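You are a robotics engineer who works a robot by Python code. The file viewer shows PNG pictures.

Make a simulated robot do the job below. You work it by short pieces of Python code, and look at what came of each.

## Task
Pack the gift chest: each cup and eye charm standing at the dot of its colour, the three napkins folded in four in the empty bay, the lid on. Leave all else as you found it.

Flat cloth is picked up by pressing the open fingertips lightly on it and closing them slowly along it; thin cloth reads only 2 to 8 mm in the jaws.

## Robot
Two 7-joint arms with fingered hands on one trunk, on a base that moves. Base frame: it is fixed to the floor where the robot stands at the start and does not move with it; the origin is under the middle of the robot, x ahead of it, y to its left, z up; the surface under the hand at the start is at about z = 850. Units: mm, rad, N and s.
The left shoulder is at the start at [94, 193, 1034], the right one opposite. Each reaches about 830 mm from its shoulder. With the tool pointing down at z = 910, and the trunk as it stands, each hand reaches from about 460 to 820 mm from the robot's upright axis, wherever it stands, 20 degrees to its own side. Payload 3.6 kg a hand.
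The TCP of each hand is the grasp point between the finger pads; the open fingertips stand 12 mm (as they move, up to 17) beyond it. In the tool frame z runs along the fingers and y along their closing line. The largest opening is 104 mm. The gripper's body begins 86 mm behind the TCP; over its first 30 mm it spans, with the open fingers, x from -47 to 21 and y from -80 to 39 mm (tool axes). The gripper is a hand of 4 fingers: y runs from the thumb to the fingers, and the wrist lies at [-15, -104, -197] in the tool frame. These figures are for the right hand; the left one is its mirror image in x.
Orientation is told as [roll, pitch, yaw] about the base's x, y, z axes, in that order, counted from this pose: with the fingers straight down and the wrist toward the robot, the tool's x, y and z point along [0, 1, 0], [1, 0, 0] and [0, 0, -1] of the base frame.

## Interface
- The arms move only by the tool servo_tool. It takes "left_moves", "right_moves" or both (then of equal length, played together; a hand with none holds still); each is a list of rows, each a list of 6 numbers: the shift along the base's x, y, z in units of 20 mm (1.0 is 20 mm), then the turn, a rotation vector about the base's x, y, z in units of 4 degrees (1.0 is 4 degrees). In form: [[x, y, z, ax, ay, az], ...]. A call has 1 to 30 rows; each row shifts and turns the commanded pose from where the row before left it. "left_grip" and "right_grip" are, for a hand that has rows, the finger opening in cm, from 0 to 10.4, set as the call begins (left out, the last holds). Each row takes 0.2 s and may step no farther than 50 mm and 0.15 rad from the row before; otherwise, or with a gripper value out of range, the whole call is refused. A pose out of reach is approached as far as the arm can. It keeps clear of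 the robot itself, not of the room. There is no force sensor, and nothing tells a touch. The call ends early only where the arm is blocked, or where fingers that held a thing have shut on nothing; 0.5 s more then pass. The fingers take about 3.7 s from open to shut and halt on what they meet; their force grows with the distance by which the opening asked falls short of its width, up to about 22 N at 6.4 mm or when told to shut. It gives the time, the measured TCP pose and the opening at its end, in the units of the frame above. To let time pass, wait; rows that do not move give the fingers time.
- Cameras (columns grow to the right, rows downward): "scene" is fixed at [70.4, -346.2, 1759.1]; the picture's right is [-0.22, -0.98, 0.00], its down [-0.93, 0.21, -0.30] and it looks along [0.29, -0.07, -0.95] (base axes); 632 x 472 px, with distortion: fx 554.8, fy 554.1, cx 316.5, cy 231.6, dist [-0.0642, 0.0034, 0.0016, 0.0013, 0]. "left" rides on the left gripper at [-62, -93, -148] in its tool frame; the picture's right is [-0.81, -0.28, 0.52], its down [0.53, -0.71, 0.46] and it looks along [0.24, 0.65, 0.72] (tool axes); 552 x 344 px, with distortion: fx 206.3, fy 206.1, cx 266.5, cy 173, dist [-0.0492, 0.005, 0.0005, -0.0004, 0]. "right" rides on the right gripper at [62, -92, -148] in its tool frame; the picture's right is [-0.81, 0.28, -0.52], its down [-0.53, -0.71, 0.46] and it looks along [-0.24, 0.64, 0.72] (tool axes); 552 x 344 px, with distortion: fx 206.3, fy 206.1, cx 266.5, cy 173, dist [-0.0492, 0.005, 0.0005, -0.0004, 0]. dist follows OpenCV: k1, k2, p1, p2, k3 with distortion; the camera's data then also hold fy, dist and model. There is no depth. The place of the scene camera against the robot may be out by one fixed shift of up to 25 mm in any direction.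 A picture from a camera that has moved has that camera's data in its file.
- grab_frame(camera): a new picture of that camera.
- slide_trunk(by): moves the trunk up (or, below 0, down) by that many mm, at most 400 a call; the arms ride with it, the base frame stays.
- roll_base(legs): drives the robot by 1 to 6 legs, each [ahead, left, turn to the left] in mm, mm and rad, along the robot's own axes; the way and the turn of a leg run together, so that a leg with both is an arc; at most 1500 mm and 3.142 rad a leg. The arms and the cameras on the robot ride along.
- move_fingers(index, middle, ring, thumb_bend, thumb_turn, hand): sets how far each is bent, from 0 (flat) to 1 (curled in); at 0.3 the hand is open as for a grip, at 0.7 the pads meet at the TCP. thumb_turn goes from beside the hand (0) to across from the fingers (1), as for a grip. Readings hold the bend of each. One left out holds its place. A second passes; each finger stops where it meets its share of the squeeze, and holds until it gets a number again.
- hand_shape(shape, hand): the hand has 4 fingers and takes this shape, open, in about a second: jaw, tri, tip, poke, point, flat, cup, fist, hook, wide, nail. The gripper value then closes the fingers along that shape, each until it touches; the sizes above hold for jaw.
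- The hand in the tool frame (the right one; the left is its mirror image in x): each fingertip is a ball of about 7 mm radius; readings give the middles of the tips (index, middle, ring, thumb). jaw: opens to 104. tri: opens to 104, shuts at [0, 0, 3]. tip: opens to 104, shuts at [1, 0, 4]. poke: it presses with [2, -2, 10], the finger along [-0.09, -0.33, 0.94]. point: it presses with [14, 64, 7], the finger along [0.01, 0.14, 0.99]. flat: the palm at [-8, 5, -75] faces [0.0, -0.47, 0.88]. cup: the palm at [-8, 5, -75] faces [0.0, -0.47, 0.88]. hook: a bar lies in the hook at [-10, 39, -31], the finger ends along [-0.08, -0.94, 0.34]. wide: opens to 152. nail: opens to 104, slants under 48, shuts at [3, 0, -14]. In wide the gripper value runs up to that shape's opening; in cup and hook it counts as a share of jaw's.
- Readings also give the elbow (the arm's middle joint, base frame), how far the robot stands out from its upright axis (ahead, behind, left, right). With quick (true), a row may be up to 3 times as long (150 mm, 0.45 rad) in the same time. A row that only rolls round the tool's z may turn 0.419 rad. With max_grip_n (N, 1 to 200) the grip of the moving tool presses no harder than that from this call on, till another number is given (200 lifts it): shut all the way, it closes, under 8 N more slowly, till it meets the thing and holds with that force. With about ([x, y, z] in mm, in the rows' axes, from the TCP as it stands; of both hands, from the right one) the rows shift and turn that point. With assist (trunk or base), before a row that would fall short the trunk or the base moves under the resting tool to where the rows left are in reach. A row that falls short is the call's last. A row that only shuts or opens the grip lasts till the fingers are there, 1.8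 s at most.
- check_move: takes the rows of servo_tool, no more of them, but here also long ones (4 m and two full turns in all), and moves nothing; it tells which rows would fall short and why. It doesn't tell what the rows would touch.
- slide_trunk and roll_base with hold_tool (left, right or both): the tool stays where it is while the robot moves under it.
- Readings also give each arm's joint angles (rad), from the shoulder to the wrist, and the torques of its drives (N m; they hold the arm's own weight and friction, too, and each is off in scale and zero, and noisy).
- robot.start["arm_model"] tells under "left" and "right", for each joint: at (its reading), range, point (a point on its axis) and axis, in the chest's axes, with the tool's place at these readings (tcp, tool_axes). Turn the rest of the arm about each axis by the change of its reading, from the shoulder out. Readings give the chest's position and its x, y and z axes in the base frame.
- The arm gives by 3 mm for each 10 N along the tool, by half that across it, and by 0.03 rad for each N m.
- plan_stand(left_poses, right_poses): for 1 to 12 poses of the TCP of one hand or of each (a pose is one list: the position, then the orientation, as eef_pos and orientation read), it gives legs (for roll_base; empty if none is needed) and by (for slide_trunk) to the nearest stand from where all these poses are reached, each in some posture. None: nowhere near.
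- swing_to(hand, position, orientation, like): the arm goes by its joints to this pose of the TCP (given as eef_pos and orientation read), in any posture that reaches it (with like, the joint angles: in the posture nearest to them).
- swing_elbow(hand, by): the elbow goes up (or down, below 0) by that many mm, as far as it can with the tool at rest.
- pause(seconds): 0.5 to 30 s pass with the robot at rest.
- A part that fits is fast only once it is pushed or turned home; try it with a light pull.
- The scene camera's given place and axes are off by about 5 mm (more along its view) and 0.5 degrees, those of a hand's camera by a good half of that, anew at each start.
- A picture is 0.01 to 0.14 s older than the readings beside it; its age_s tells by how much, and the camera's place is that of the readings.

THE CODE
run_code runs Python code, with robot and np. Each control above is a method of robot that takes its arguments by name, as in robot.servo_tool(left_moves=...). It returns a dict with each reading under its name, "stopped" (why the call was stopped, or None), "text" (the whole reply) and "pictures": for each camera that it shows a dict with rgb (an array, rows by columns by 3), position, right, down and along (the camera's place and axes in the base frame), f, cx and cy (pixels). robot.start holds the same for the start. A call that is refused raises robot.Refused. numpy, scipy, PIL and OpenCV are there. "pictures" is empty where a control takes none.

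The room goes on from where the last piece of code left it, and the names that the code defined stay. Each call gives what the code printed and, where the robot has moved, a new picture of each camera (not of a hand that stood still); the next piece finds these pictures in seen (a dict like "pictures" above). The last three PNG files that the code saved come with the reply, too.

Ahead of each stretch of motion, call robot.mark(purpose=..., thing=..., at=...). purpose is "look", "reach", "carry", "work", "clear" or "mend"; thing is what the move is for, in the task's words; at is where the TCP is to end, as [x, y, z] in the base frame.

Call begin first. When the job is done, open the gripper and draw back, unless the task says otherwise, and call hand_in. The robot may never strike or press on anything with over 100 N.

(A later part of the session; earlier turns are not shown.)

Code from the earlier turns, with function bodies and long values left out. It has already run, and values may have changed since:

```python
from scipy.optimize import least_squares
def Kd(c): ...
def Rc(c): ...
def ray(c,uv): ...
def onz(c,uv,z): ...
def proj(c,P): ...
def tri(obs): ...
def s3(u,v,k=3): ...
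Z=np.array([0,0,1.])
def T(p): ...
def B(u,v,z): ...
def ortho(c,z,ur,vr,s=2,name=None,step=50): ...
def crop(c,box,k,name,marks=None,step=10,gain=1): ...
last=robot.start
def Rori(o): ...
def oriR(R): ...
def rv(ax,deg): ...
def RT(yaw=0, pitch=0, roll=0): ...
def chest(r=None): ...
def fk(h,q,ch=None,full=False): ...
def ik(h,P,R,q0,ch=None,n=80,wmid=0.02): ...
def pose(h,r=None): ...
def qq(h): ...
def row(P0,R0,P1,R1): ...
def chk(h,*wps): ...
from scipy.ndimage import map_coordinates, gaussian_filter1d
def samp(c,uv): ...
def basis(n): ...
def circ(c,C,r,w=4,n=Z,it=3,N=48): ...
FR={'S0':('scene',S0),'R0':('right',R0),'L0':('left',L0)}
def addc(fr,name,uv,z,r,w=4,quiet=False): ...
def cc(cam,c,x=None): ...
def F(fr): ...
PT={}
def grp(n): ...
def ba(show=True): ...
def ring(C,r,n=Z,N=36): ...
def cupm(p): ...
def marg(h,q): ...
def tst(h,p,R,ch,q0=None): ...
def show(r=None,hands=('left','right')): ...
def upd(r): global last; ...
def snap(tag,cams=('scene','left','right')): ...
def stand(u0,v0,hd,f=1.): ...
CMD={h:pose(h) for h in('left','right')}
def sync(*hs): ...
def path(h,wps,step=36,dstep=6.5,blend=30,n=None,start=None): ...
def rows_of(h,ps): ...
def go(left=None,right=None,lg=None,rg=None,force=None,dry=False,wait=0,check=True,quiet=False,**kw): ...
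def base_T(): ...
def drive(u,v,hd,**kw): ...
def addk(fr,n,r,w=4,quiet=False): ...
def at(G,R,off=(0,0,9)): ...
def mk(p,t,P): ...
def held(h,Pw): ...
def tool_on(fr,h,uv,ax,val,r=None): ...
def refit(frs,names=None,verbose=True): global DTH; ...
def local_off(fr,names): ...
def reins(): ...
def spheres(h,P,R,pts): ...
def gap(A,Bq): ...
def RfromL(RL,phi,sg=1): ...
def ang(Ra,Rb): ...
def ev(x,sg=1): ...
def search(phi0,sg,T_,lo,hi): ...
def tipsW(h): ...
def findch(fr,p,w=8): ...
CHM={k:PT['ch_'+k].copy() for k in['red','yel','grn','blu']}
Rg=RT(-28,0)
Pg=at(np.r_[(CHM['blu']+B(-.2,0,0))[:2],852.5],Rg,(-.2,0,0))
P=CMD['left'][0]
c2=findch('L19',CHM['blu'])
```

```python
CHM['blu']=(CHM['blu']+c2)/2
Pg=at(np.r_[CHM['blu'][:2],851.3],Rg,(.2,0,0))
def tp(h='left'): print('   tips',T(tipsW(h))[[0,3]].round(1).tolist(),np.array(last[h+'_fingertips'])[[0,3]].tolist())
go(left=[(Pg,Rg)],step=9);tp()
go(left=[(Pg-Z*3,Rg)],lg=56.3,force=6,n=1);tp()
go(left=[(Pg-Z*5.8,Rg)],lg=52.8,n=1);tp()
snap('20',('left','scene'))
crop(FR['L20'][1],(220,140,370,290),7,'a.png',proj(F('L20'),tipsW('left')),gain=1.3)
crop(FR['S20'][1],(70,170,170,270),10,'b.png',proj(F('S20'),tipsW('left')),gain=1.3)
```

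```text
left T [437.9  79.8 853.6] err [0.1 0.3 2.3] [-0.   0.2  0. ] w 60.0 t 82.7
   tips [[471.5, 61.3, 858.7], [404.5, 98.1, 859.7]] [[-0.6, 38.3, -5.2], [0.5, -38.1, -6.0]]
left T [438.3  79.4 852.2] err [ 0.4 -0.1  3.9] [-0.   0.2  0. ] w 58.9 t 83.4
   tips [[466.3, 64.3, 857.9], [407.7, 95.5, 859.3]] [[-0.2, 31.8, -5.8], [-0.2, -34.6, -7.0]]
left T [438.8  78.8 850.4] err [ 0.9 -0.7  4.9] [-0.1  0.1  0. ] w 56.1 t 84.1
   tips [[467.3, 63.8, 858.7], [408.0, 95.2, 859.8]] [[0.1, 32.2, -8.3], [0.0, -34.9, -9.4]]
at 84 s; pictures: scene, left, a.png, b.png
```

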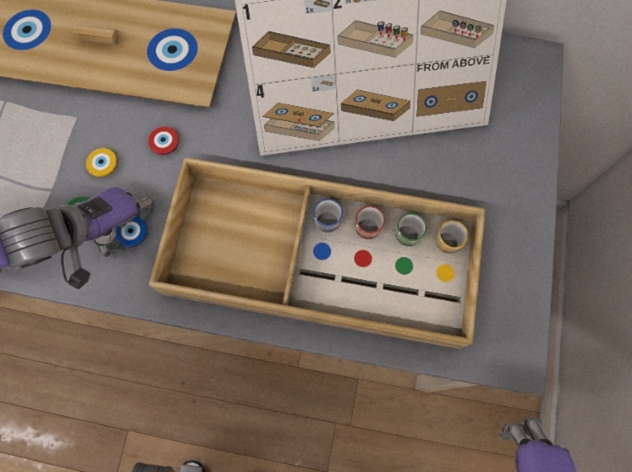

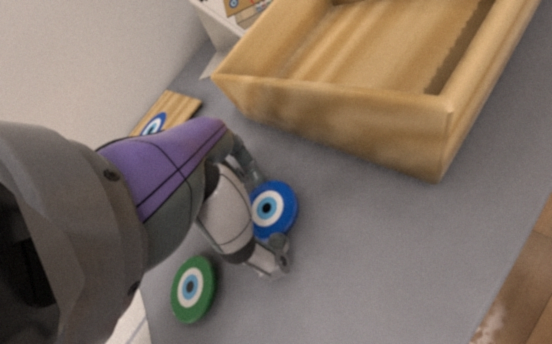

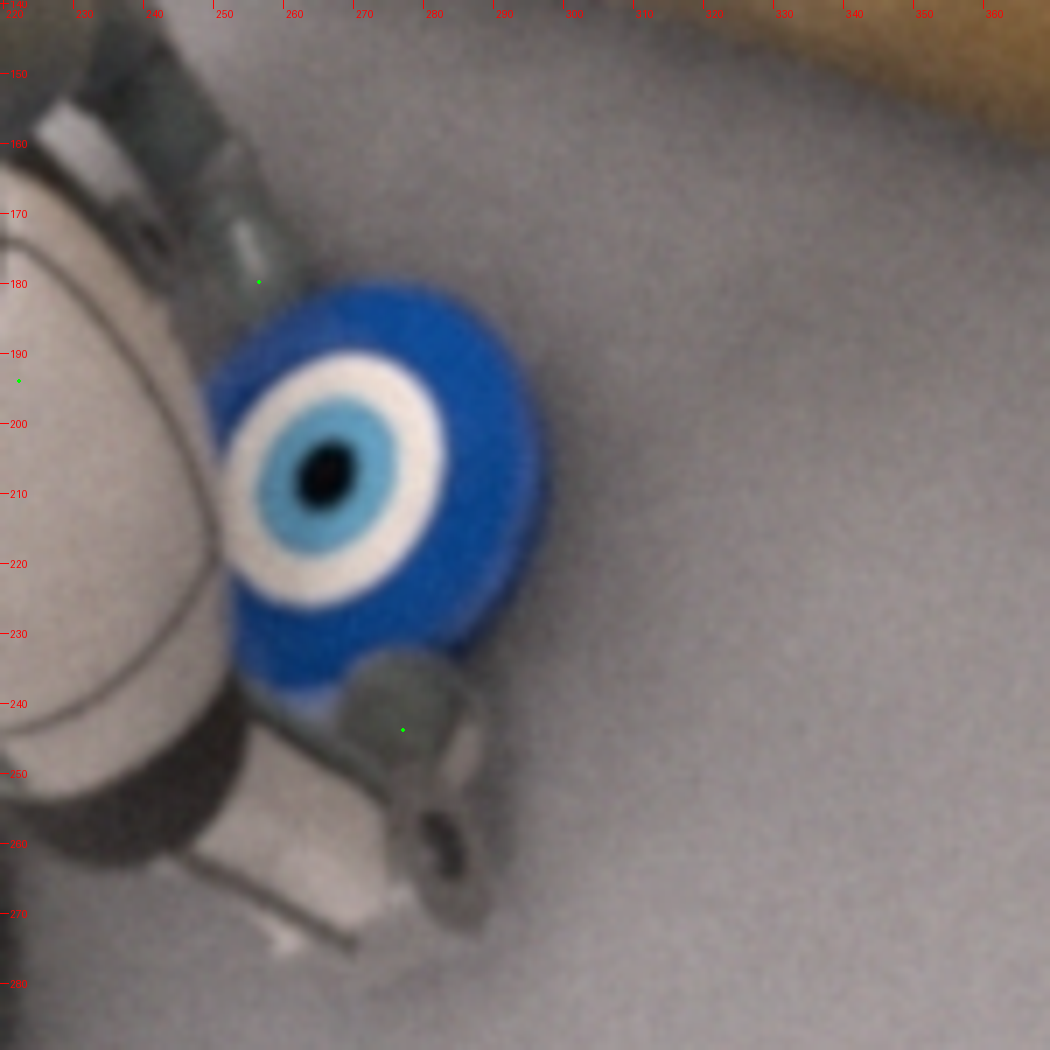

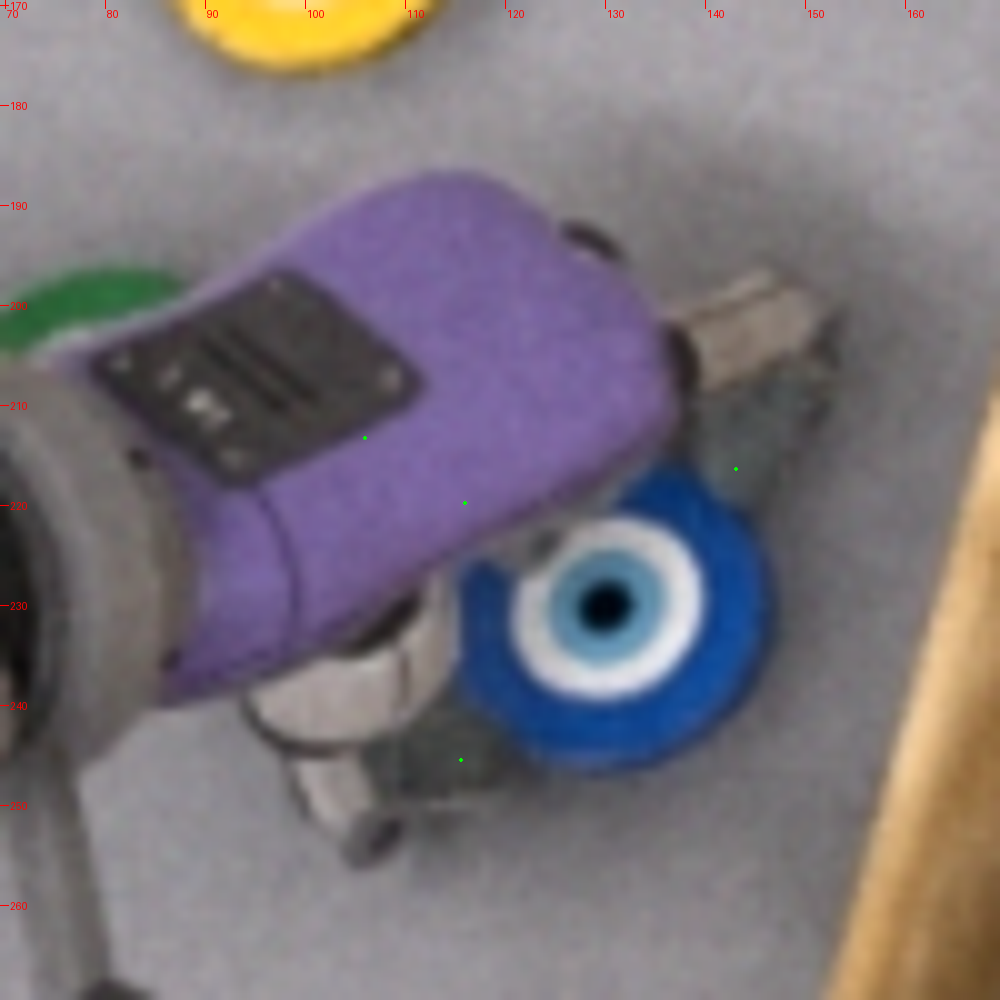

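```python
go(left=[(Pg+Z*22,Rg)],n=5,wait=1);tp()
snap('21',('left','scene'))
crop(FR['L21'][1],(220,140,370,290),7,'a.png',proj(F('L21'),tipsW('left')),gain=1.3)
crop(FR['S21'][1],(70,170,170,270),10,'b.png',proj(F('S21'),tipsW('left')),gain=1.3)
```

```text
left T [437.7  79.1 873.3] err [-0.2 -0.4  0. ] [-0.1  0.1  0. ] w 52.7 t 85.5
   tips [[466.9, 64.0, 884.6], [407.0, 94.3, 884.6]] [[0.3, 32.9, -11.3], [-1.0, -34.2, -11.3]]
at 86 s; pictures: scene, left, a.png, b.png
```

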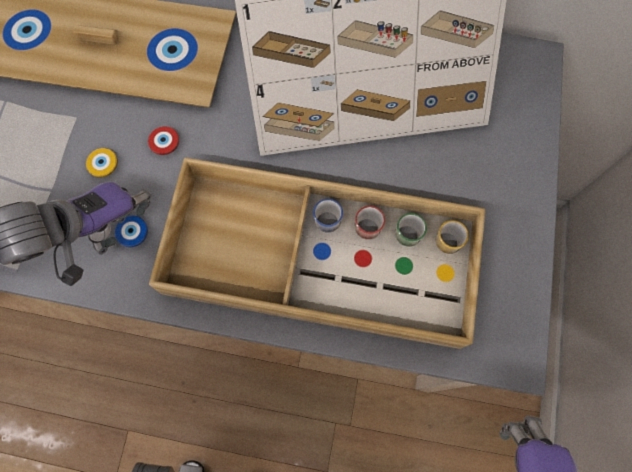

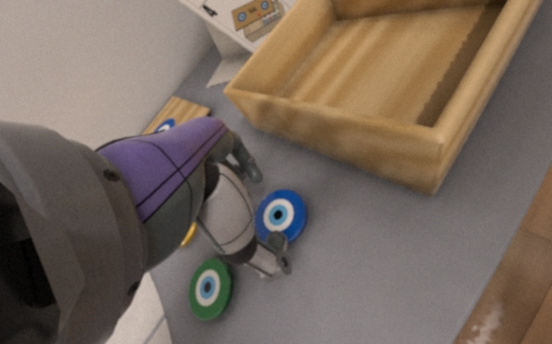

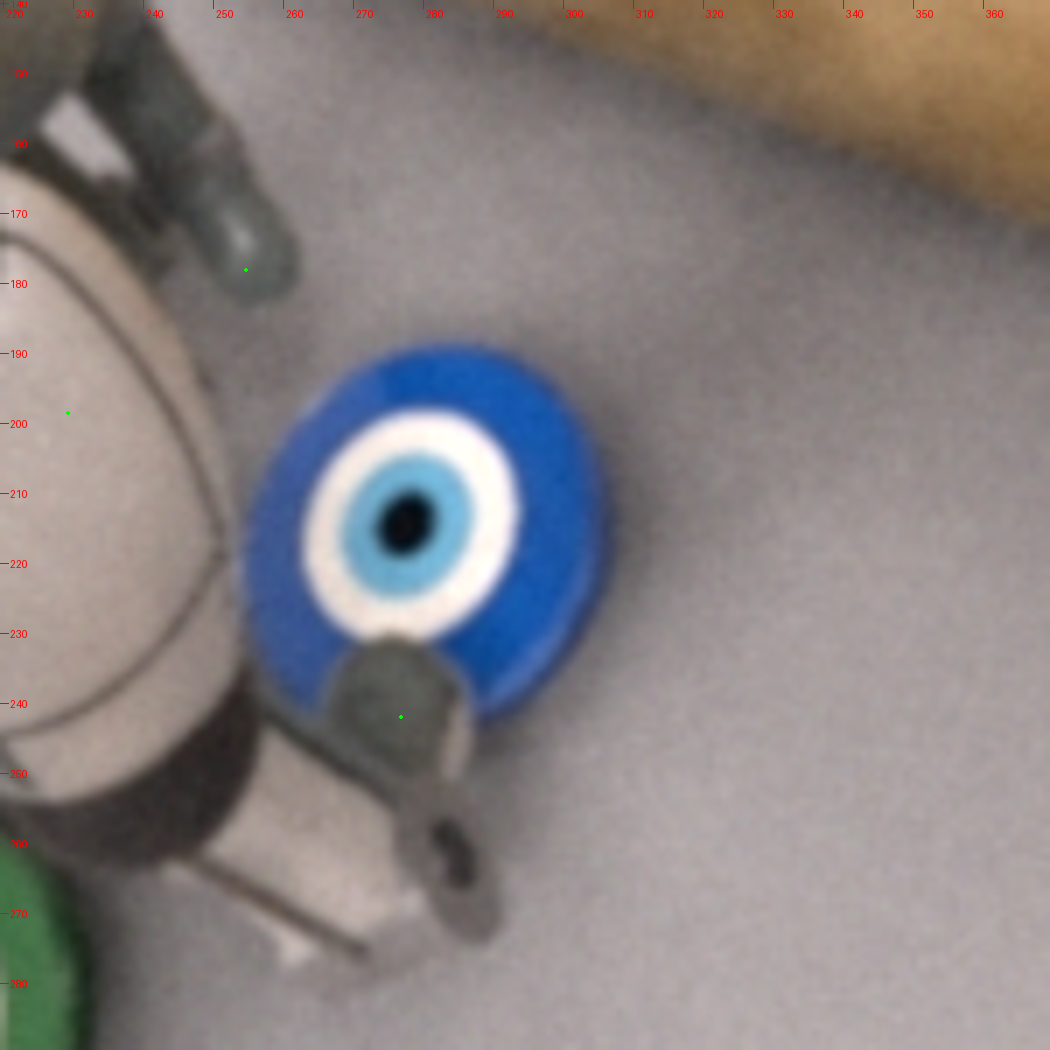

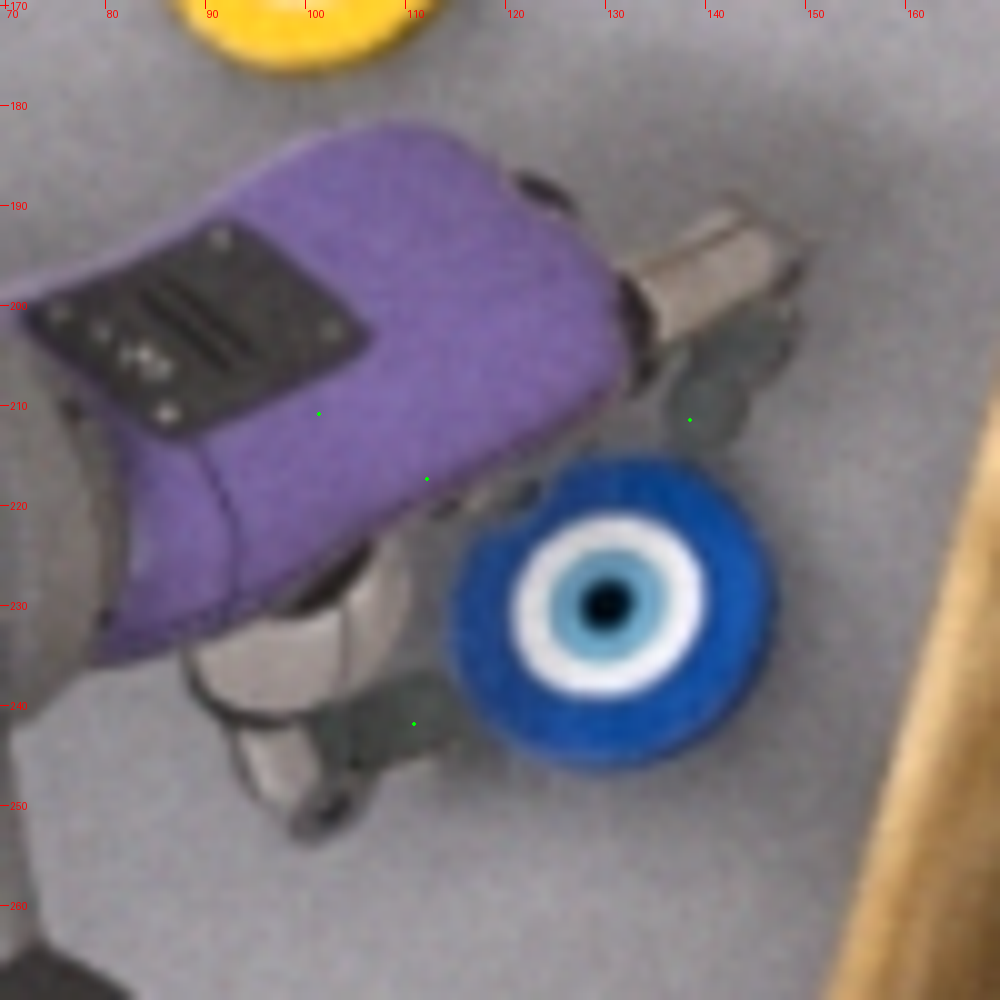

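```python
CHM['blu']=(findch('S21',CHM['blu'])+findch('L21',CHM['blu']))/2
Pg=at(np.r_[CHM['blu'][:2],848.5],Rg,(-.3,0,0))
go(left=[(Pg+Z*18,Rg)],lg=58.5,n=2);tp()
go(left=[(Pg,Rg)],step=9);tp()
go(left=[(Pg-Z*5.5,Rg)],lg=46,force=6,n=2,wait=2);tp()
snap('22',('left','scene'))
crop(FR['L22'][1],(220,140,370,290),7,'a.png',proj(F('L22'),tipsW('left')),gain=1.3)
```

```text
S21 charm [439.6  79.1 857.9] 16.28 0.12
L21 charm [439.2  78.9 857.9] 16.48 0.07
left T [439.8  78.8 866.6] err [ 0.2 -0.4  0.1] [-0.1  0.1  0. ] w 58.2 t 86.3
   tips [[472.0, 62.4, 872.8], [406.9, 96.2, 873.0]] [[0.6, 36.2, -6.2], [-0.1, -37.2, -6.4]]
left T [439.9  78.6 852. ] err [ 0.3 -0.7  3.5] [-0.3 -0.   0. ] w 58.0 t 87.6
   tips [[472.1, 62.1, 858.3], [407.3, 95.6, 860.3]] [[0.6, 36.2, -6.2], [-0.3, -36.7, -8.4]]
left T [440.6  78.2 847. ] err [ 1. -1.  4.] [-0.2  0.1  0. ] w 52.4 t 88.8
   tips [[468.0, 62.7, 858.2], [411.1, 94.0, 859.3]] [[-0.9, 31.5, -11.1], [0.1, -33.4, -12.4]]
at 89 s; pictures: scene, left, a.png
```

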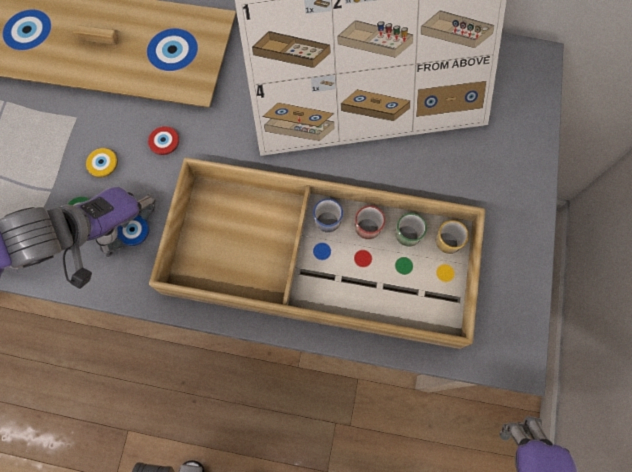

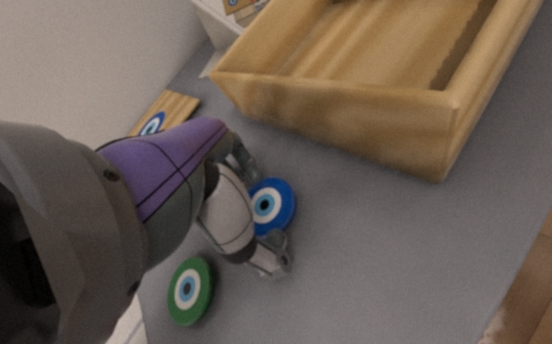

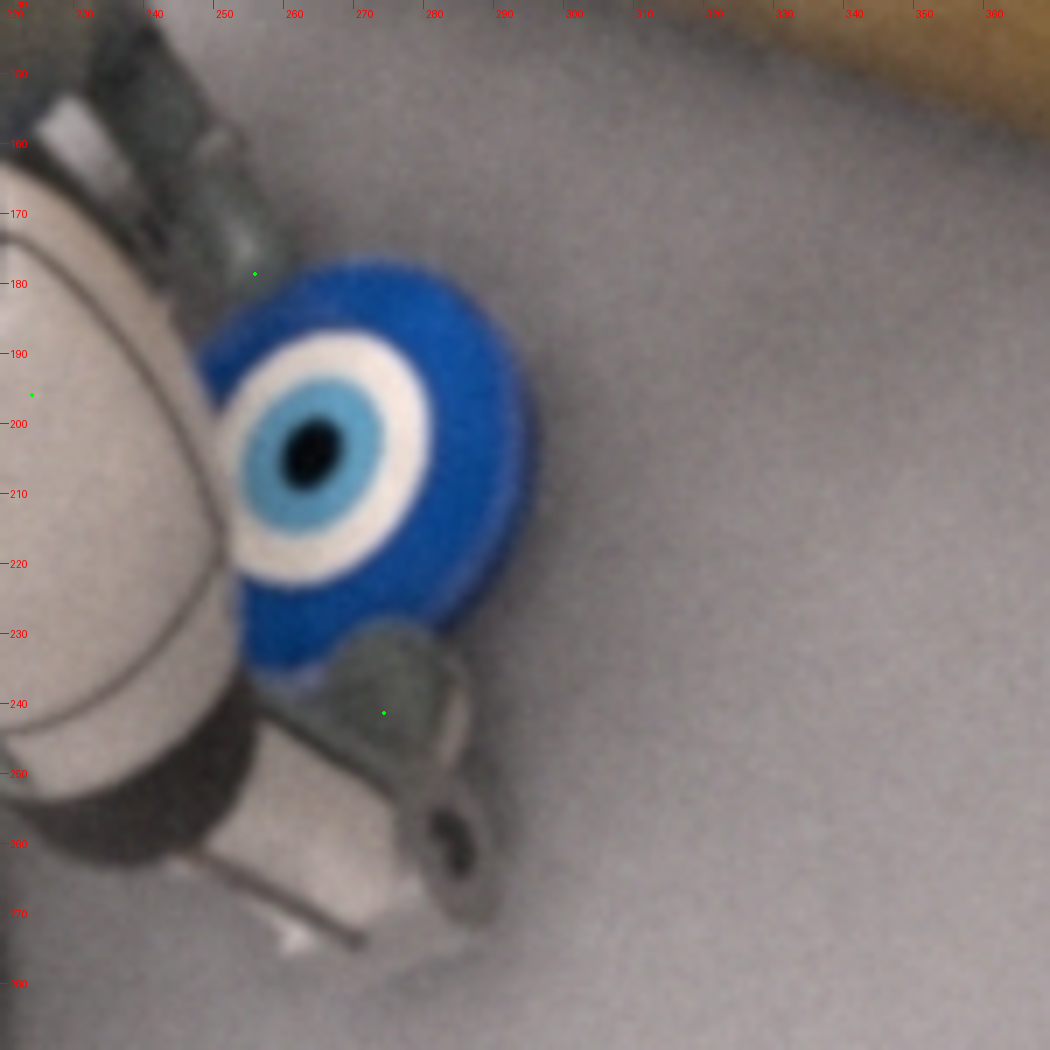

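```python
go(left=[(Pg+Z*16,Rg)],n=5,wait=1);tp()
snap('23',('left','scene'))
crop(FR['L23'][1],(220,140,370,290),7,'a.png',proj(F('L23'),tipsW('left')),gain=1.3)
```

```text
left T [439.4  79.4 864.2] err [-0.2  0.2 -0.3] [-0.1  0.1  0. ] w 52.4 t 90.3
   tips [[466.8, 64.0, 875.7], [410.8, 95.0, 874.9]] [[-0.8, 31.4, -11.5], [0.3, -32.5, -10.7]]
at 90 s; pictures: scene, left, a.png
```

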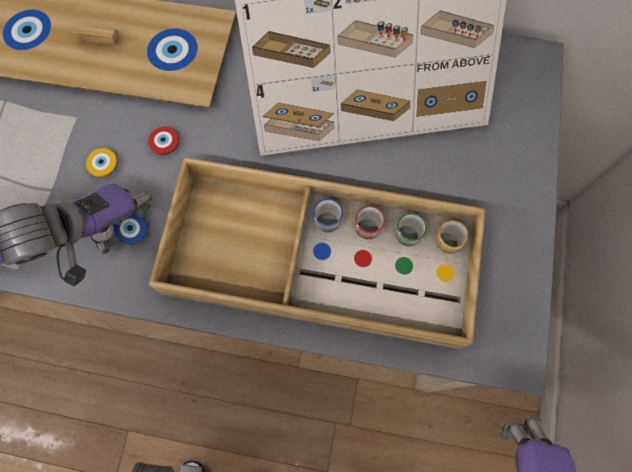

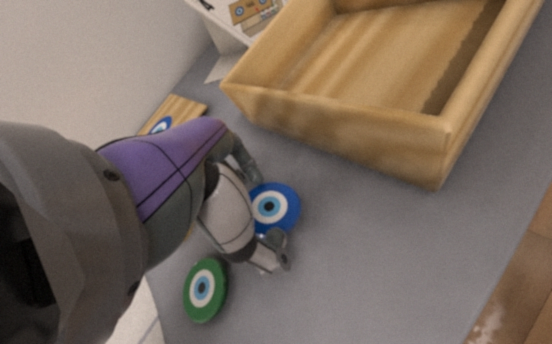

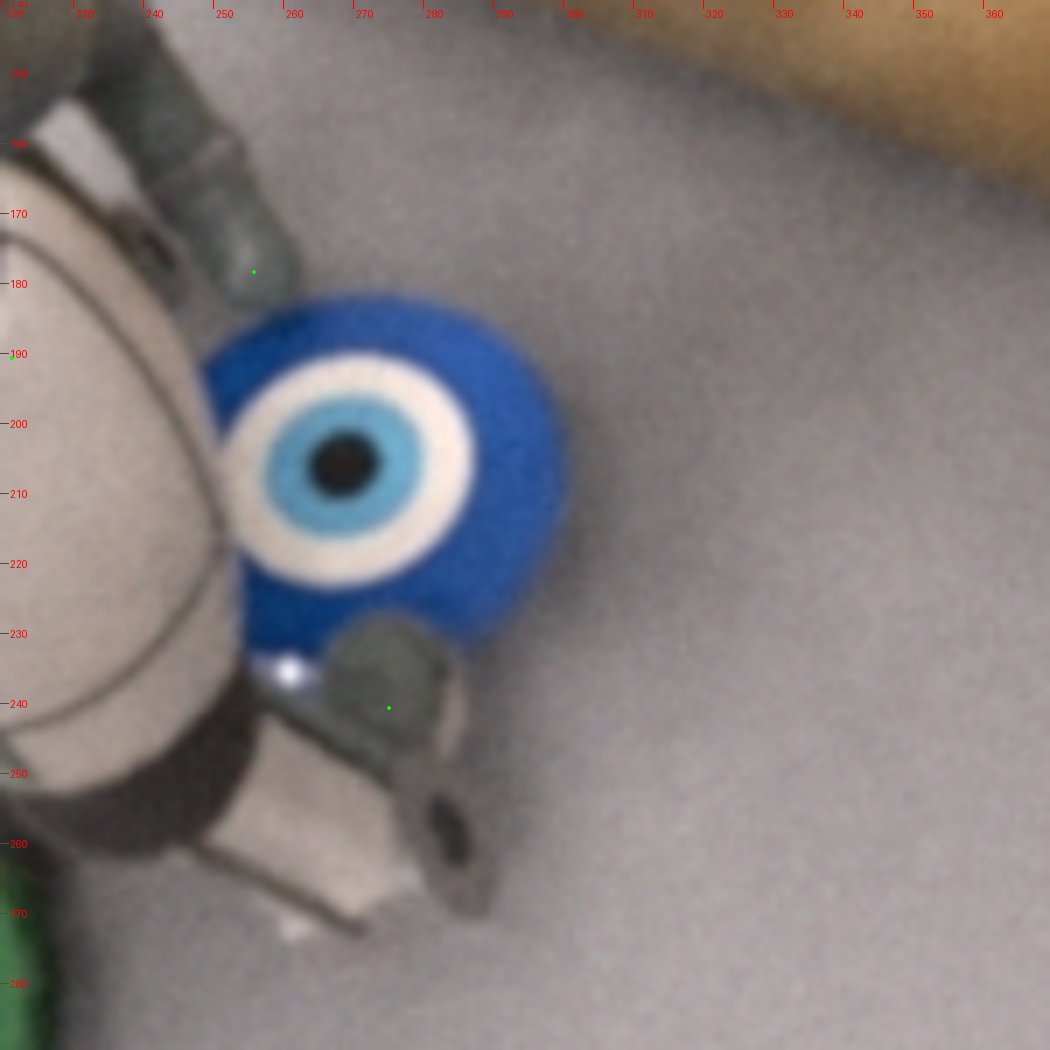

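```python
RW=16.42
def edges(c,C,n,r,w,N=64):
    a,b,n=basis(n);th=np.linspace(0,2*np.pi,N,endpoint=False);rs=np.linspace(r-w,r+w,41)
    d=np.cos(th)[:,None]*a+np.sin(th)[:,None]*b
    uv=proj(c,(C+d[:,None]*rs[None,:,None]).reshape(-1,3)).reshape(N,41,2);s=samp(c,uv)
    mn=s.min(-1);g=-gaussian_filter1d(mn,3,axis=1,order=1,mode='nearest')
    g2=np.clip(g-.6*g.max(1,keepdims=True),0,None);re=(g2*rs).sum(1)/(g2.sum(1)+1e-9)
    i=np.clip(((re-rs[0])/(rs[1]-rs[0])).astype(int),0,40);k=int(2.2/(rs[1]-rs[0]))
    ins=s[np.arange(N),np.clip(i-k,0,40)];out=s[np.arange(N),np.clip(i+k,0,40)]
    sat=(out.max(1)-out.min(1))/(out.max(1)+1)
    ok=(ins.min(1)>1.5*out.min(1))&(sat>.33)&((ins.max(1)-ins.min(1))<.3*ins.max(1))&(g.max(1)>0)
    return proj(c,C+d*re[:,None])[ok]
def fitdisc(frs,C,n,w=5,prior=None,it=5):
    C=np.array(C,float);n=np.array(n,float);cs=[F(f) for f in frs]
    for k in range(it):
        E=[edges(c,C,n,RW,w) for c in cs];a,b,n=basis(n);rays=[ray(c,e) if len(e) else None for c,e in zip(cs,E)]
        def res(x):
            nn=n+x[3]*a+x[4]*b;nn/=np.linalg.norm(nn);r=[]
            for c,v in zip(cs,rays):
                if v is None: continue
                o=c['position'];t=((C+x[:3]-o)@nn)/(v@nn);r.append((np.linalg.norm(o+v*t[:,None]-C-x[:3],axis=1)-RW)/.2)
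            r.append(x[:3]/8);r.append(x[3:]/.5)
            if prior: r.append(prior(C+x[:3],nn))
            return np.concatenate(r)
        s=least_squares(res,np.zeros(5),loss='soft_l1');C=C+s.x[:3];n=n+s.x[3]*a+s.x[4]*b;n/=np.linalg.norm(n);w=max(3,w*.8)
    print('  fit n',[len(e) for e in E],'med',round(float(np.median(abs(s.fun)))*.2,2));return C,n
def intool(h,C,n): P,R=pose(h);return R.T@(C-P),np.round(R.T@n,3).tolist()
P,R=pose('left');C,n=fitdisc(['L23','S23'],tri([(F('L23'),np.array([268.6,205.8])),(F('S23'),np.array([130.,227.5]))])[0],Z,w=6)
print(T(C),np.round(T(n),2).tolist(),intool('left',C,n))
crop(FR['L23'][1],(220,140,370,290),7,'a.png',proj(F('L23'),np.r_[ring(C,RW,n),ring(C-n*1.5,27.5,n)]),gain=1.3)
crop(FR['S23'][1],(70,170,170,270),10,'b.png',proj(F('S23'),np.r_[ring(C,RW,n),ring(C-n*1.5,27.5,n)]),gain=1.3)
```

```text
fit n [52, 53] med 0.09
[440.7  77.5 868.2] [-0.19, -0.27, 0.94] (array([-1.1,  2.1, -4. ]), [-0.33, -0.037, -0.943])
at 90 s; pictures: a.png, b.png
```

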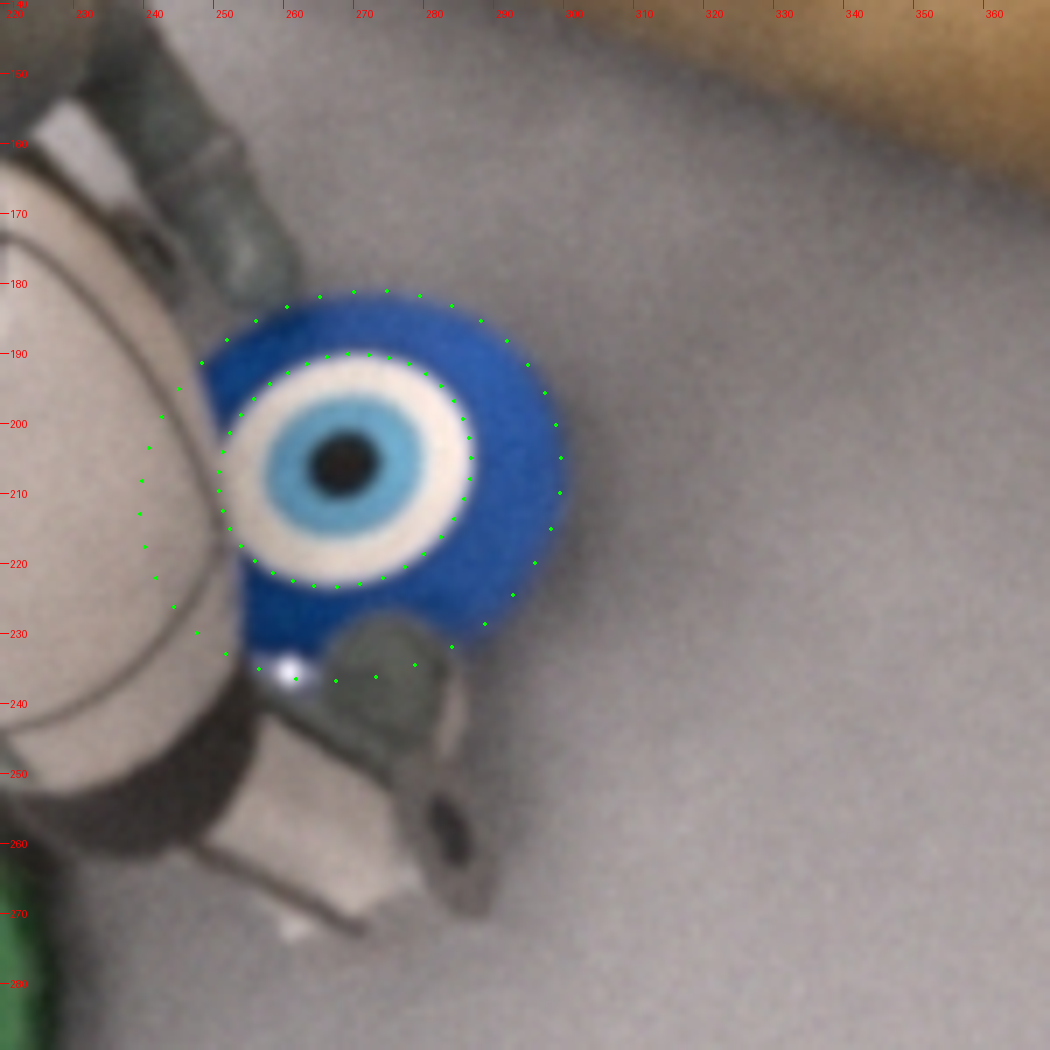

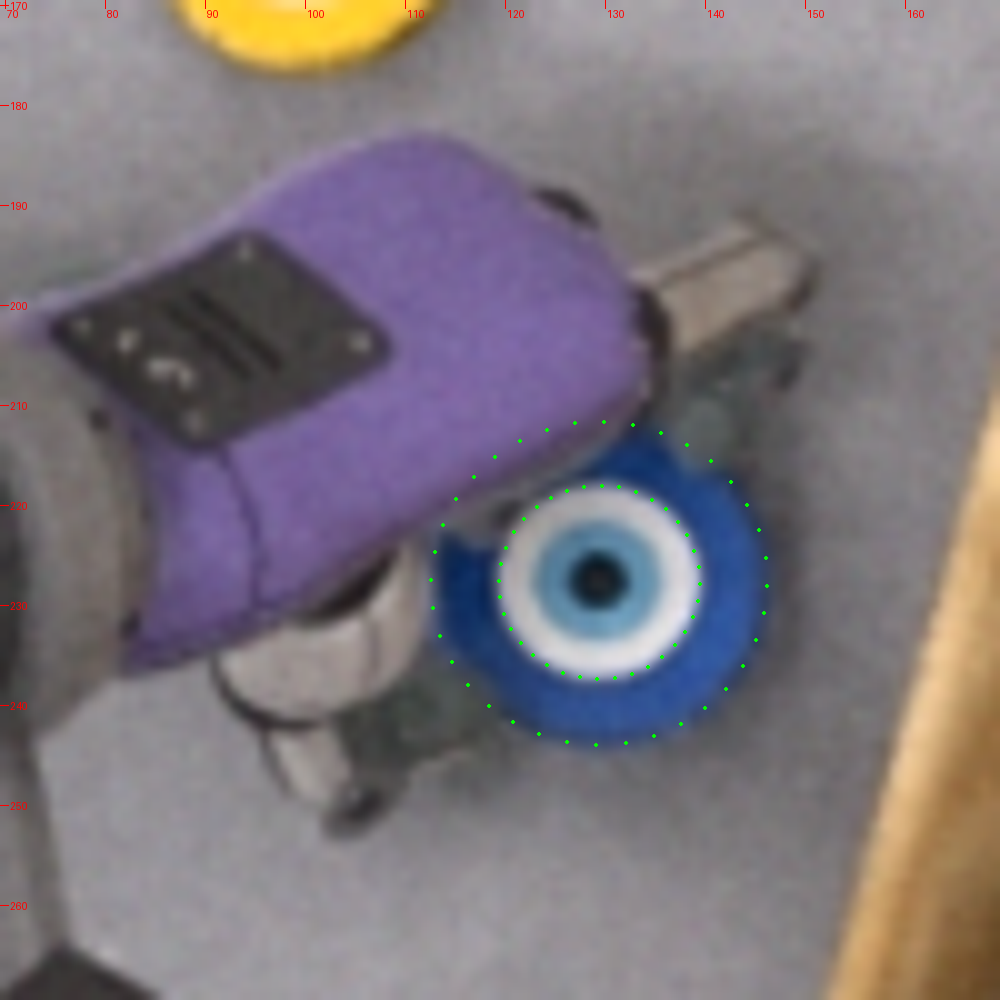

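```python
mk('carry','blue eye charm',B(470,-130,1000))
go(left=[(Pg+Z*36,Rg)],n=4,wait=3);tp()
snap('24',('left','scene'))
C,n=fitdisc(['L24','S24'],C+Z*20,n,w=6)
print(T(C),np.round(T(n),2).tolist(),intool('left',C,n))
crop(FR['L24'][1],(220,140,370,290),7,'a.png',proj(F('L24'),np.r_[ring(C,RW,n),ring(C-n*1.5,27.5,n)]),gain=1.3)
```

```text
left T [439.2  79.1 884.8] err [-0.4 -0.1  0.3] [-0.1  0.1  0. ] w 52.4 t 91.8
   tips [[466.6, 63.7, 896.3], [410.7, 94.7, 895.5]] [[-0.8, 31.4, -11.5], [0.3, -32.5, -10.7]]
  fit n [51, 54] med 0.09
[440.4  77.1 889.1] [-0.18, -0.27, 0.94] (array([-1.2,  2. , -4.3]), [-0.329, -0.032, -0.944])
at 92 s; pictures: scene, left, a.png
```

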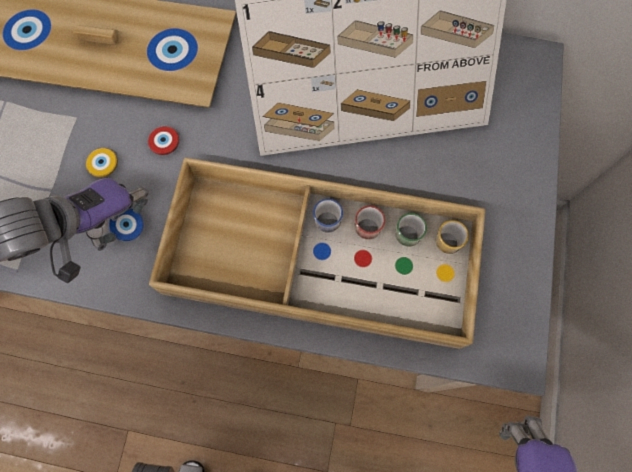

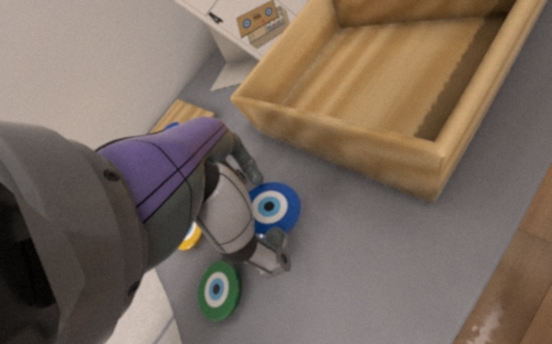

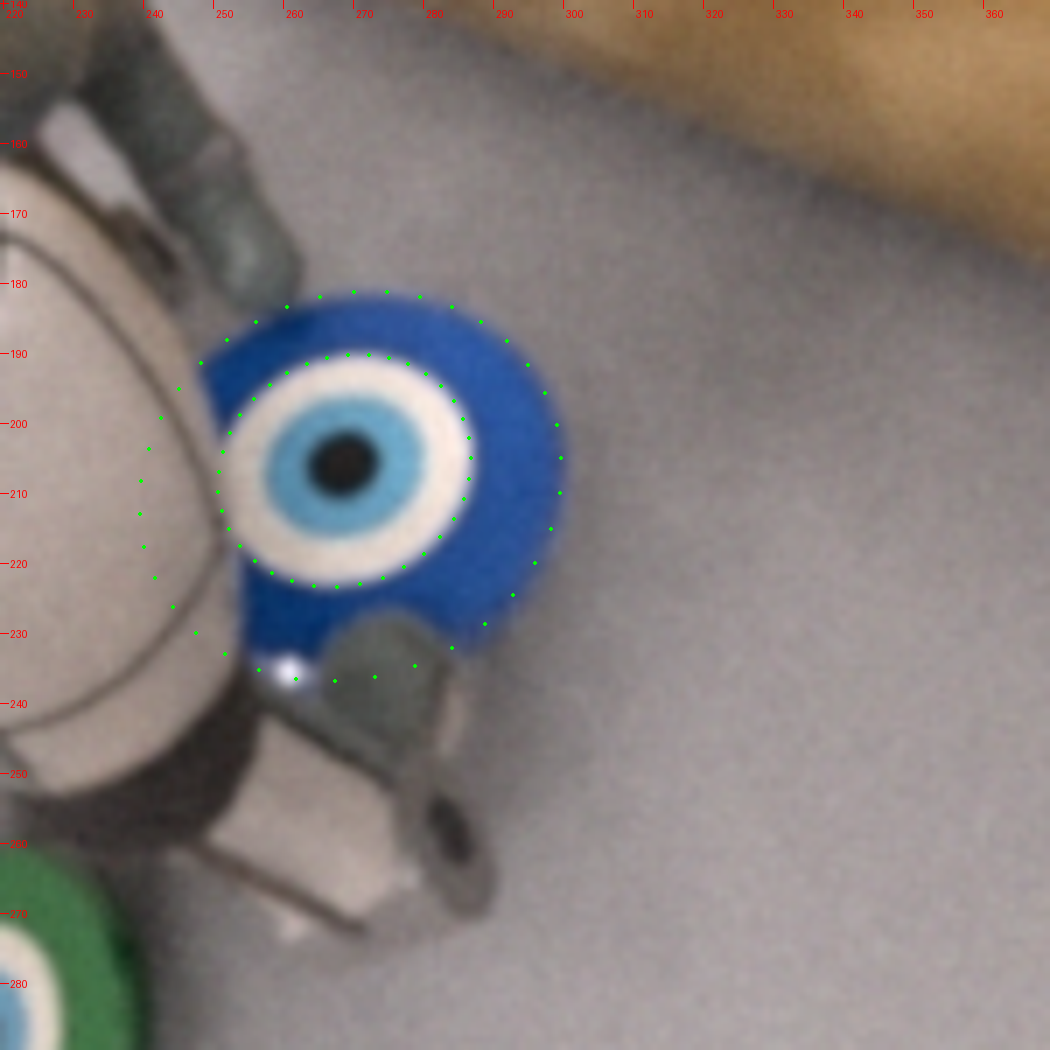

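```python
def discL(): return DL
Ct,nt=intool('left',C,n);nt=np.array(nt);nt/=np.linalg.norm(nt)
def rightfor(C,n,RL,phi=-8,depth=17.,tz=4.,th=3.5):
    a=RL@np.array([np.cos(np.radians(phi)),np.sin(np.radians(phi)),0]);a-=n*(a@n);a/=np.linalg.norm(a)
    y=-n;RR=np.stack([np.cross(y,a),y,a],1)
    return C-n*th-a*(depth+tz),RR
def simq(h,ps,q=None):
    q=qq(h) if q is None else q;out=[]
    for P,R in ps:
        q,e,a,pts=ik(h,P,R,q,n=14,wmid=.01);out.append((np.round(q,2).tolist(),round(e,1),T(pts[3]).round().tolist()))
    return out
RH=RT(-35,5,-38);Dh=B(460,-105,995);PH=Dh-RH@Ct
PR,RR=rightfor(Dh,RH@nt,RH);print(T(PR),T(RR.T).round(2).tolist(),ang(RR,CMD['right'][1]),ang(RR,RT(0,0,0)))
wl=[(CMD['left'][0]+B(5,-15,75),Rg),(PH,RH)];wr=[(PR-RR[:,2]*60,RR)]
for o in simq('right',path('right',wr))[::3]: print(o)
for o in simq('left',path('left',wl))[::3]: print(o)
go(left=wl,right=wr,dry=True)
```

```text
[ 450.7 -123.8  998.8] [[0.9, -0.43, 0.07], [-0.09, -0.33, -0.94], [0.43, 0.84, -0.34]] 126.02709862869149 126.50719461932523
([-0.69, 0.82, 1.38, 2.31, 1.41, -1.19, 0.11], np.float64(0.0), [-195.0, -506.0, 1121.0])
([-0.56, 1.0, 1.24, 2.36, 1.31, -1.34, 0.66], np.float64(0.0), [-140.0, -536.0, 1124.0])
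([-0.45, 1.22, 1.06, 2.34, 1.32, -1.39, 1.18], np.float64(0.0), [-80.0, -559.0, 1146.0])
([-0.35, 1.45, 0.86, 2.29, 1.41, -1.3, 1.65], np.float64(0.0), [-21.0, -569.0, 1187.0])
([-0.33, 1.72, 0.71, 2.21, 1.55, -1.08, 2.06], np.float64(0.0), [36.0, -562.0, 1242.0])
([-0.41, 1.96, 0.68, 2.14, 1.7, -0.82, 2.41], np.float64(0.0), [91.0, -538.0, 1285.0])
([-0.41, 2.24, 0.55, 2.06, 1.93, -0.49, 2.66], np.float64(0.0), [145.0, -490.0, 1331.0])
([1.62, 0.9, -1.46, 1.87, 0.94, -0.91, 0.61], np.float64(0.0), [169.0, 356.0, 1136.0])
([1.69, 0.83, -1.34, 1.84, 1.15, -0.99, 0.56], np.float64(0.0), [188.0, 342.0, 1148.0])
([1.61, 0.67, -1.23, 1.65, 1.43, -0.89, 0.42], np.float64(0.0), [212.0, 304.0, 1123.0])
([1.53, 0.52, -1.12, 1.49, 1.61, -0.86, 0.28], np.float64(0.0), [225.0, 264.0, 1095.0])
21 rows: every row is in reach
left fingertips at the last pose, as now bent (base frame): [[399.0, -301.0, 1003.0], [411.0, -252.0, 1032.0], [426.0, -241.0, 1027.0], [367.0, -247.0, 997.0]]
right fingertips at the last pose, as now bent (base frame): [[323.0, -340.0, 990.0], [311.0, -326.0, 990.0], [266.0, -340.0, 1043.0], [330.0, -317.0, 1049.0]]
at 92 s; pictures: scene
```

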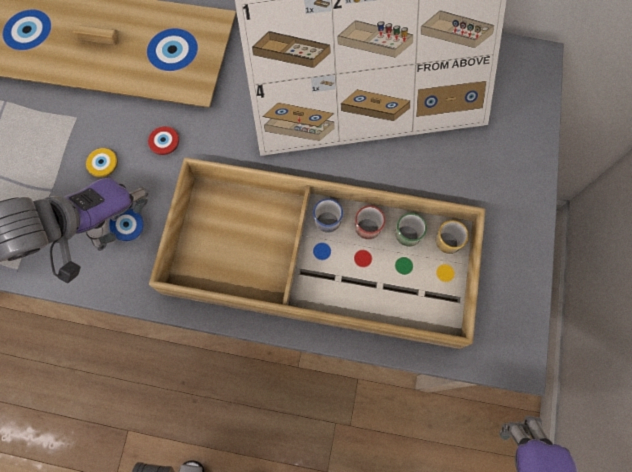

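```python
for ypr in[(-35,5,-38),(-25,20,-40),(-20,30,-45),(-30,30,-50),(-15,35,-55),(-30,20,-55)]:
    RH=RT(*ypr);PH=Dh-RH@Ct;PR,RR=rightfor(Dh,RH@nt,RH,-10)
    wl=[(CMD['left'][0]+B(5,-15,75),Rg),(PH,RH)];wr=[(PR-RR[:,2]*60,RR),(PR,RR)]
    a=simq('right',path('right',wr))[-1];b=simq('left',path('left',wl))[-1]
    pL=fk('left',b[0],full=True)[2];pR=fk('right',a[0],full=True)[2];sL=spheres('left',PH,RH,pL);sR=spheres('right',PR,RR,pR)
    print(ypr,round(ang(RR,RT(0,0,10))),round(ang(RH,Rg)),a,b,round(gap(sL,sR)),round(min(p[2]-r for p,r in sL+sR if T(p)[0]+r>290)))
```

```text
(-35, 5, -38) 120 39 ([-0.59, 2.51, 0.63, 1.89, 2.11, -0.35, 2.73], np.float64(0.0), [208.0, -426.0, 1330.0]) ([1.53, 0.52, -1.12, 1.49, 1.61, -0.86, 0.28], np.float64(0.0), [225.0, 264.0, 1095.0]) 83 973
(-25, 20, -40) 103 44 ([-0.78, 2.36, 0.94, 1.94, 1.47, -0.6, 2.94], np.float64(0.0), [203.0, -457.0, 1280.0]) ([1.4, 0.64, -1.15, 1.71, 1.29, -0.48, 0.52], np.float64(0.0), [192.0, 297.0, 1073.0]) 83 978
(-20, 30, -45) 94 52 ([-0.98, 2.31, 1.22, 2.01, 1.17, -0.86, 2.98], np.float64(0.0), [203.0, -467.0, 1239.0]) ([1.32, 0.68, -1.18, 1.74, 1.14, -0.21, 0.59], np.float64(0.0), [176.0, 305.0, 1058.0]) 83 985
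(-30, 30, -50) 102 58 ([-1.13, 2.37, 1.56, 2.06, 1.03, -1.28, 2.98], np.float64(43.0), [219.0, -451.0, 1215.0]) ([1.17, 0.52, -0.85, 1.51, 1.95, -0.59, -0.36], np.float64(0.0), [171.0, 267.0, 1018.0]) 83 961
(-15, 35, -55) 88 62 ([-1.06, 2.37, 1.36, 2.02, 1.08, -1.12, 2.98], np.float64(0.1), [217.0, -453.0, 1227.0]) ([1.53, 0.71, -1.57, 1.67, 1.31, 0.23, 0.61], np.float64(0.0), [195.0, 312.0, 1098.0]) 83 953
(-30, 20, -55) 107 59 ([-1.13, 2.42, 1.55, 1.91, 1.3, -1.3, 2.98], np.float64(13.9), [227.0, -439.0, 1215.0]) ([1.24, 0.51, -0.88, 1.45, 1.93, -0.71, -0.16], np.float64(0.0), [185.0, 262.0, 1030.0]) 83 974
at 92 s; pictures: none, as the robot has not moved
```

```python
Dh=B(460,-155,995);RH=RT(-35,10,-38);PH=Dh-RH@Ct;PR,RR=rightfor(Dh,RH@nt,RH,-10)
wl=[(CMD['left'][0]+B(5,-15,80),Rg),(PH,RH)]
print(simq('right',path('right',[(PR-RR[:,2]*55,RR),(PR,RR)]))[-1])
c=go(left=wl,right=[(PR-RR[:,2]*55,RR),(PR,RR)],dry=True)
if 'every row is in reach' in c['text']:
    mk('carry','blue eye charm',PH)
    go(left=wl,right=[(PR-RR[:,2]*55,RR)],rg=34,blend=25)
    show();snap('25')
    P,R=pose('left');C,n=fitdisc(['L25','R25'],P+R@Ct,R@nt,w=6)
    print(T(C),np.round(T(n),2).tolist(),intool('left',C,n),intool('right',C,n))
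    crop(FR['L25'][1],(200,120,400,290),6,'a.png',proj(F('L25'),np.r_[ring(C,RW,n),ring(C-n*1.5,27.5,n)]),gain=1.3)
    crop(FR['R25'][1],(150,120,350,290),6,'b.png',proj(F('R25'),np.r_[ring(C,RW,n),ring(C-n*1.5,27.5,n)]),gain=1.3)
```

```text
([-0.5, 2.43, 0.5, 1.93, 2.06, -0.31, 2.65], np.float64(0.0), [186.0, -447.0, 1340.0])
22 rows: every row is in reach
left fingertips at the last pose, as now bent (base frame): [[379.0, -346.0, 1005.0], [389.0, -295.0, 1030.0], [404.0, -284.0, 1025.0], [347.0, -293.0, 993.0]]
right fingertips at the last pose, as now bent (base frame): [[348.0, -352.0, 970.0], [336.0, -338.0, 968.0], [289.0, -350.0, 1021.0], [352.0, -325.0, 1027.0]]
left T [ 458.6 -155.6  989.8] err [ 0.6  0.1 -0.8] [ 0.1 -0.3  0.2] w 52.4 t 96.4
right T [ 427.1 -219.2 1018.2] err [-0.8  0.7 -0.2] [ 0.1 -0.2 -0. ] w 33.8 t 96.4
t 96.4 stopped None
left T [ 458.6 -155.6  989.8] rpyT [-37.7 -10.1 -34.8] w 52.4 nail q [1.592, 0.459, -1.271, 1.487, 1.576, -0.668, 0.342] elbT [ 238.4  244.8 1105. ]
   bend [0.59, 1.0, 1.0, 0.38, 1.0] tips [[0.3, 31.0, -11.3], [7.7, -1.9, -57.4], [25.3, -3.7, -66.0], [0.3, -32.5, -10.7]]
right T [ 427.1 -219.2 1018.2] rpyT [ 21.8  68.  -93.4] w 33.8 tri q [-0.826, 1.995, 1.08, 2.012, 1.688, -0.761, 2.745] elbT [ 123.5 -529.5 1246. ]
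   bend [0.57, 0.57, 0.95, 0.58, 1.0] tips [[9.5, 23.8, 3.0], [-8.9, 24.0, 3.8], [-25.1, -6.7, -54.9], [0.0, -25.4, 3.0]]
  fit n [45, 63] med 0.36
[ 457.  -155.5  995.1] [0.02, 0.32, 0.95] (array([-4. , -0.4, -3.8]), [-0.371, 0.008, -0.929]) (array([-1.5, -3. , 74. ]), [0.028, -0.998, -0.054])
at 96 s; pictures: scene, right, left, a.png, b.png
```

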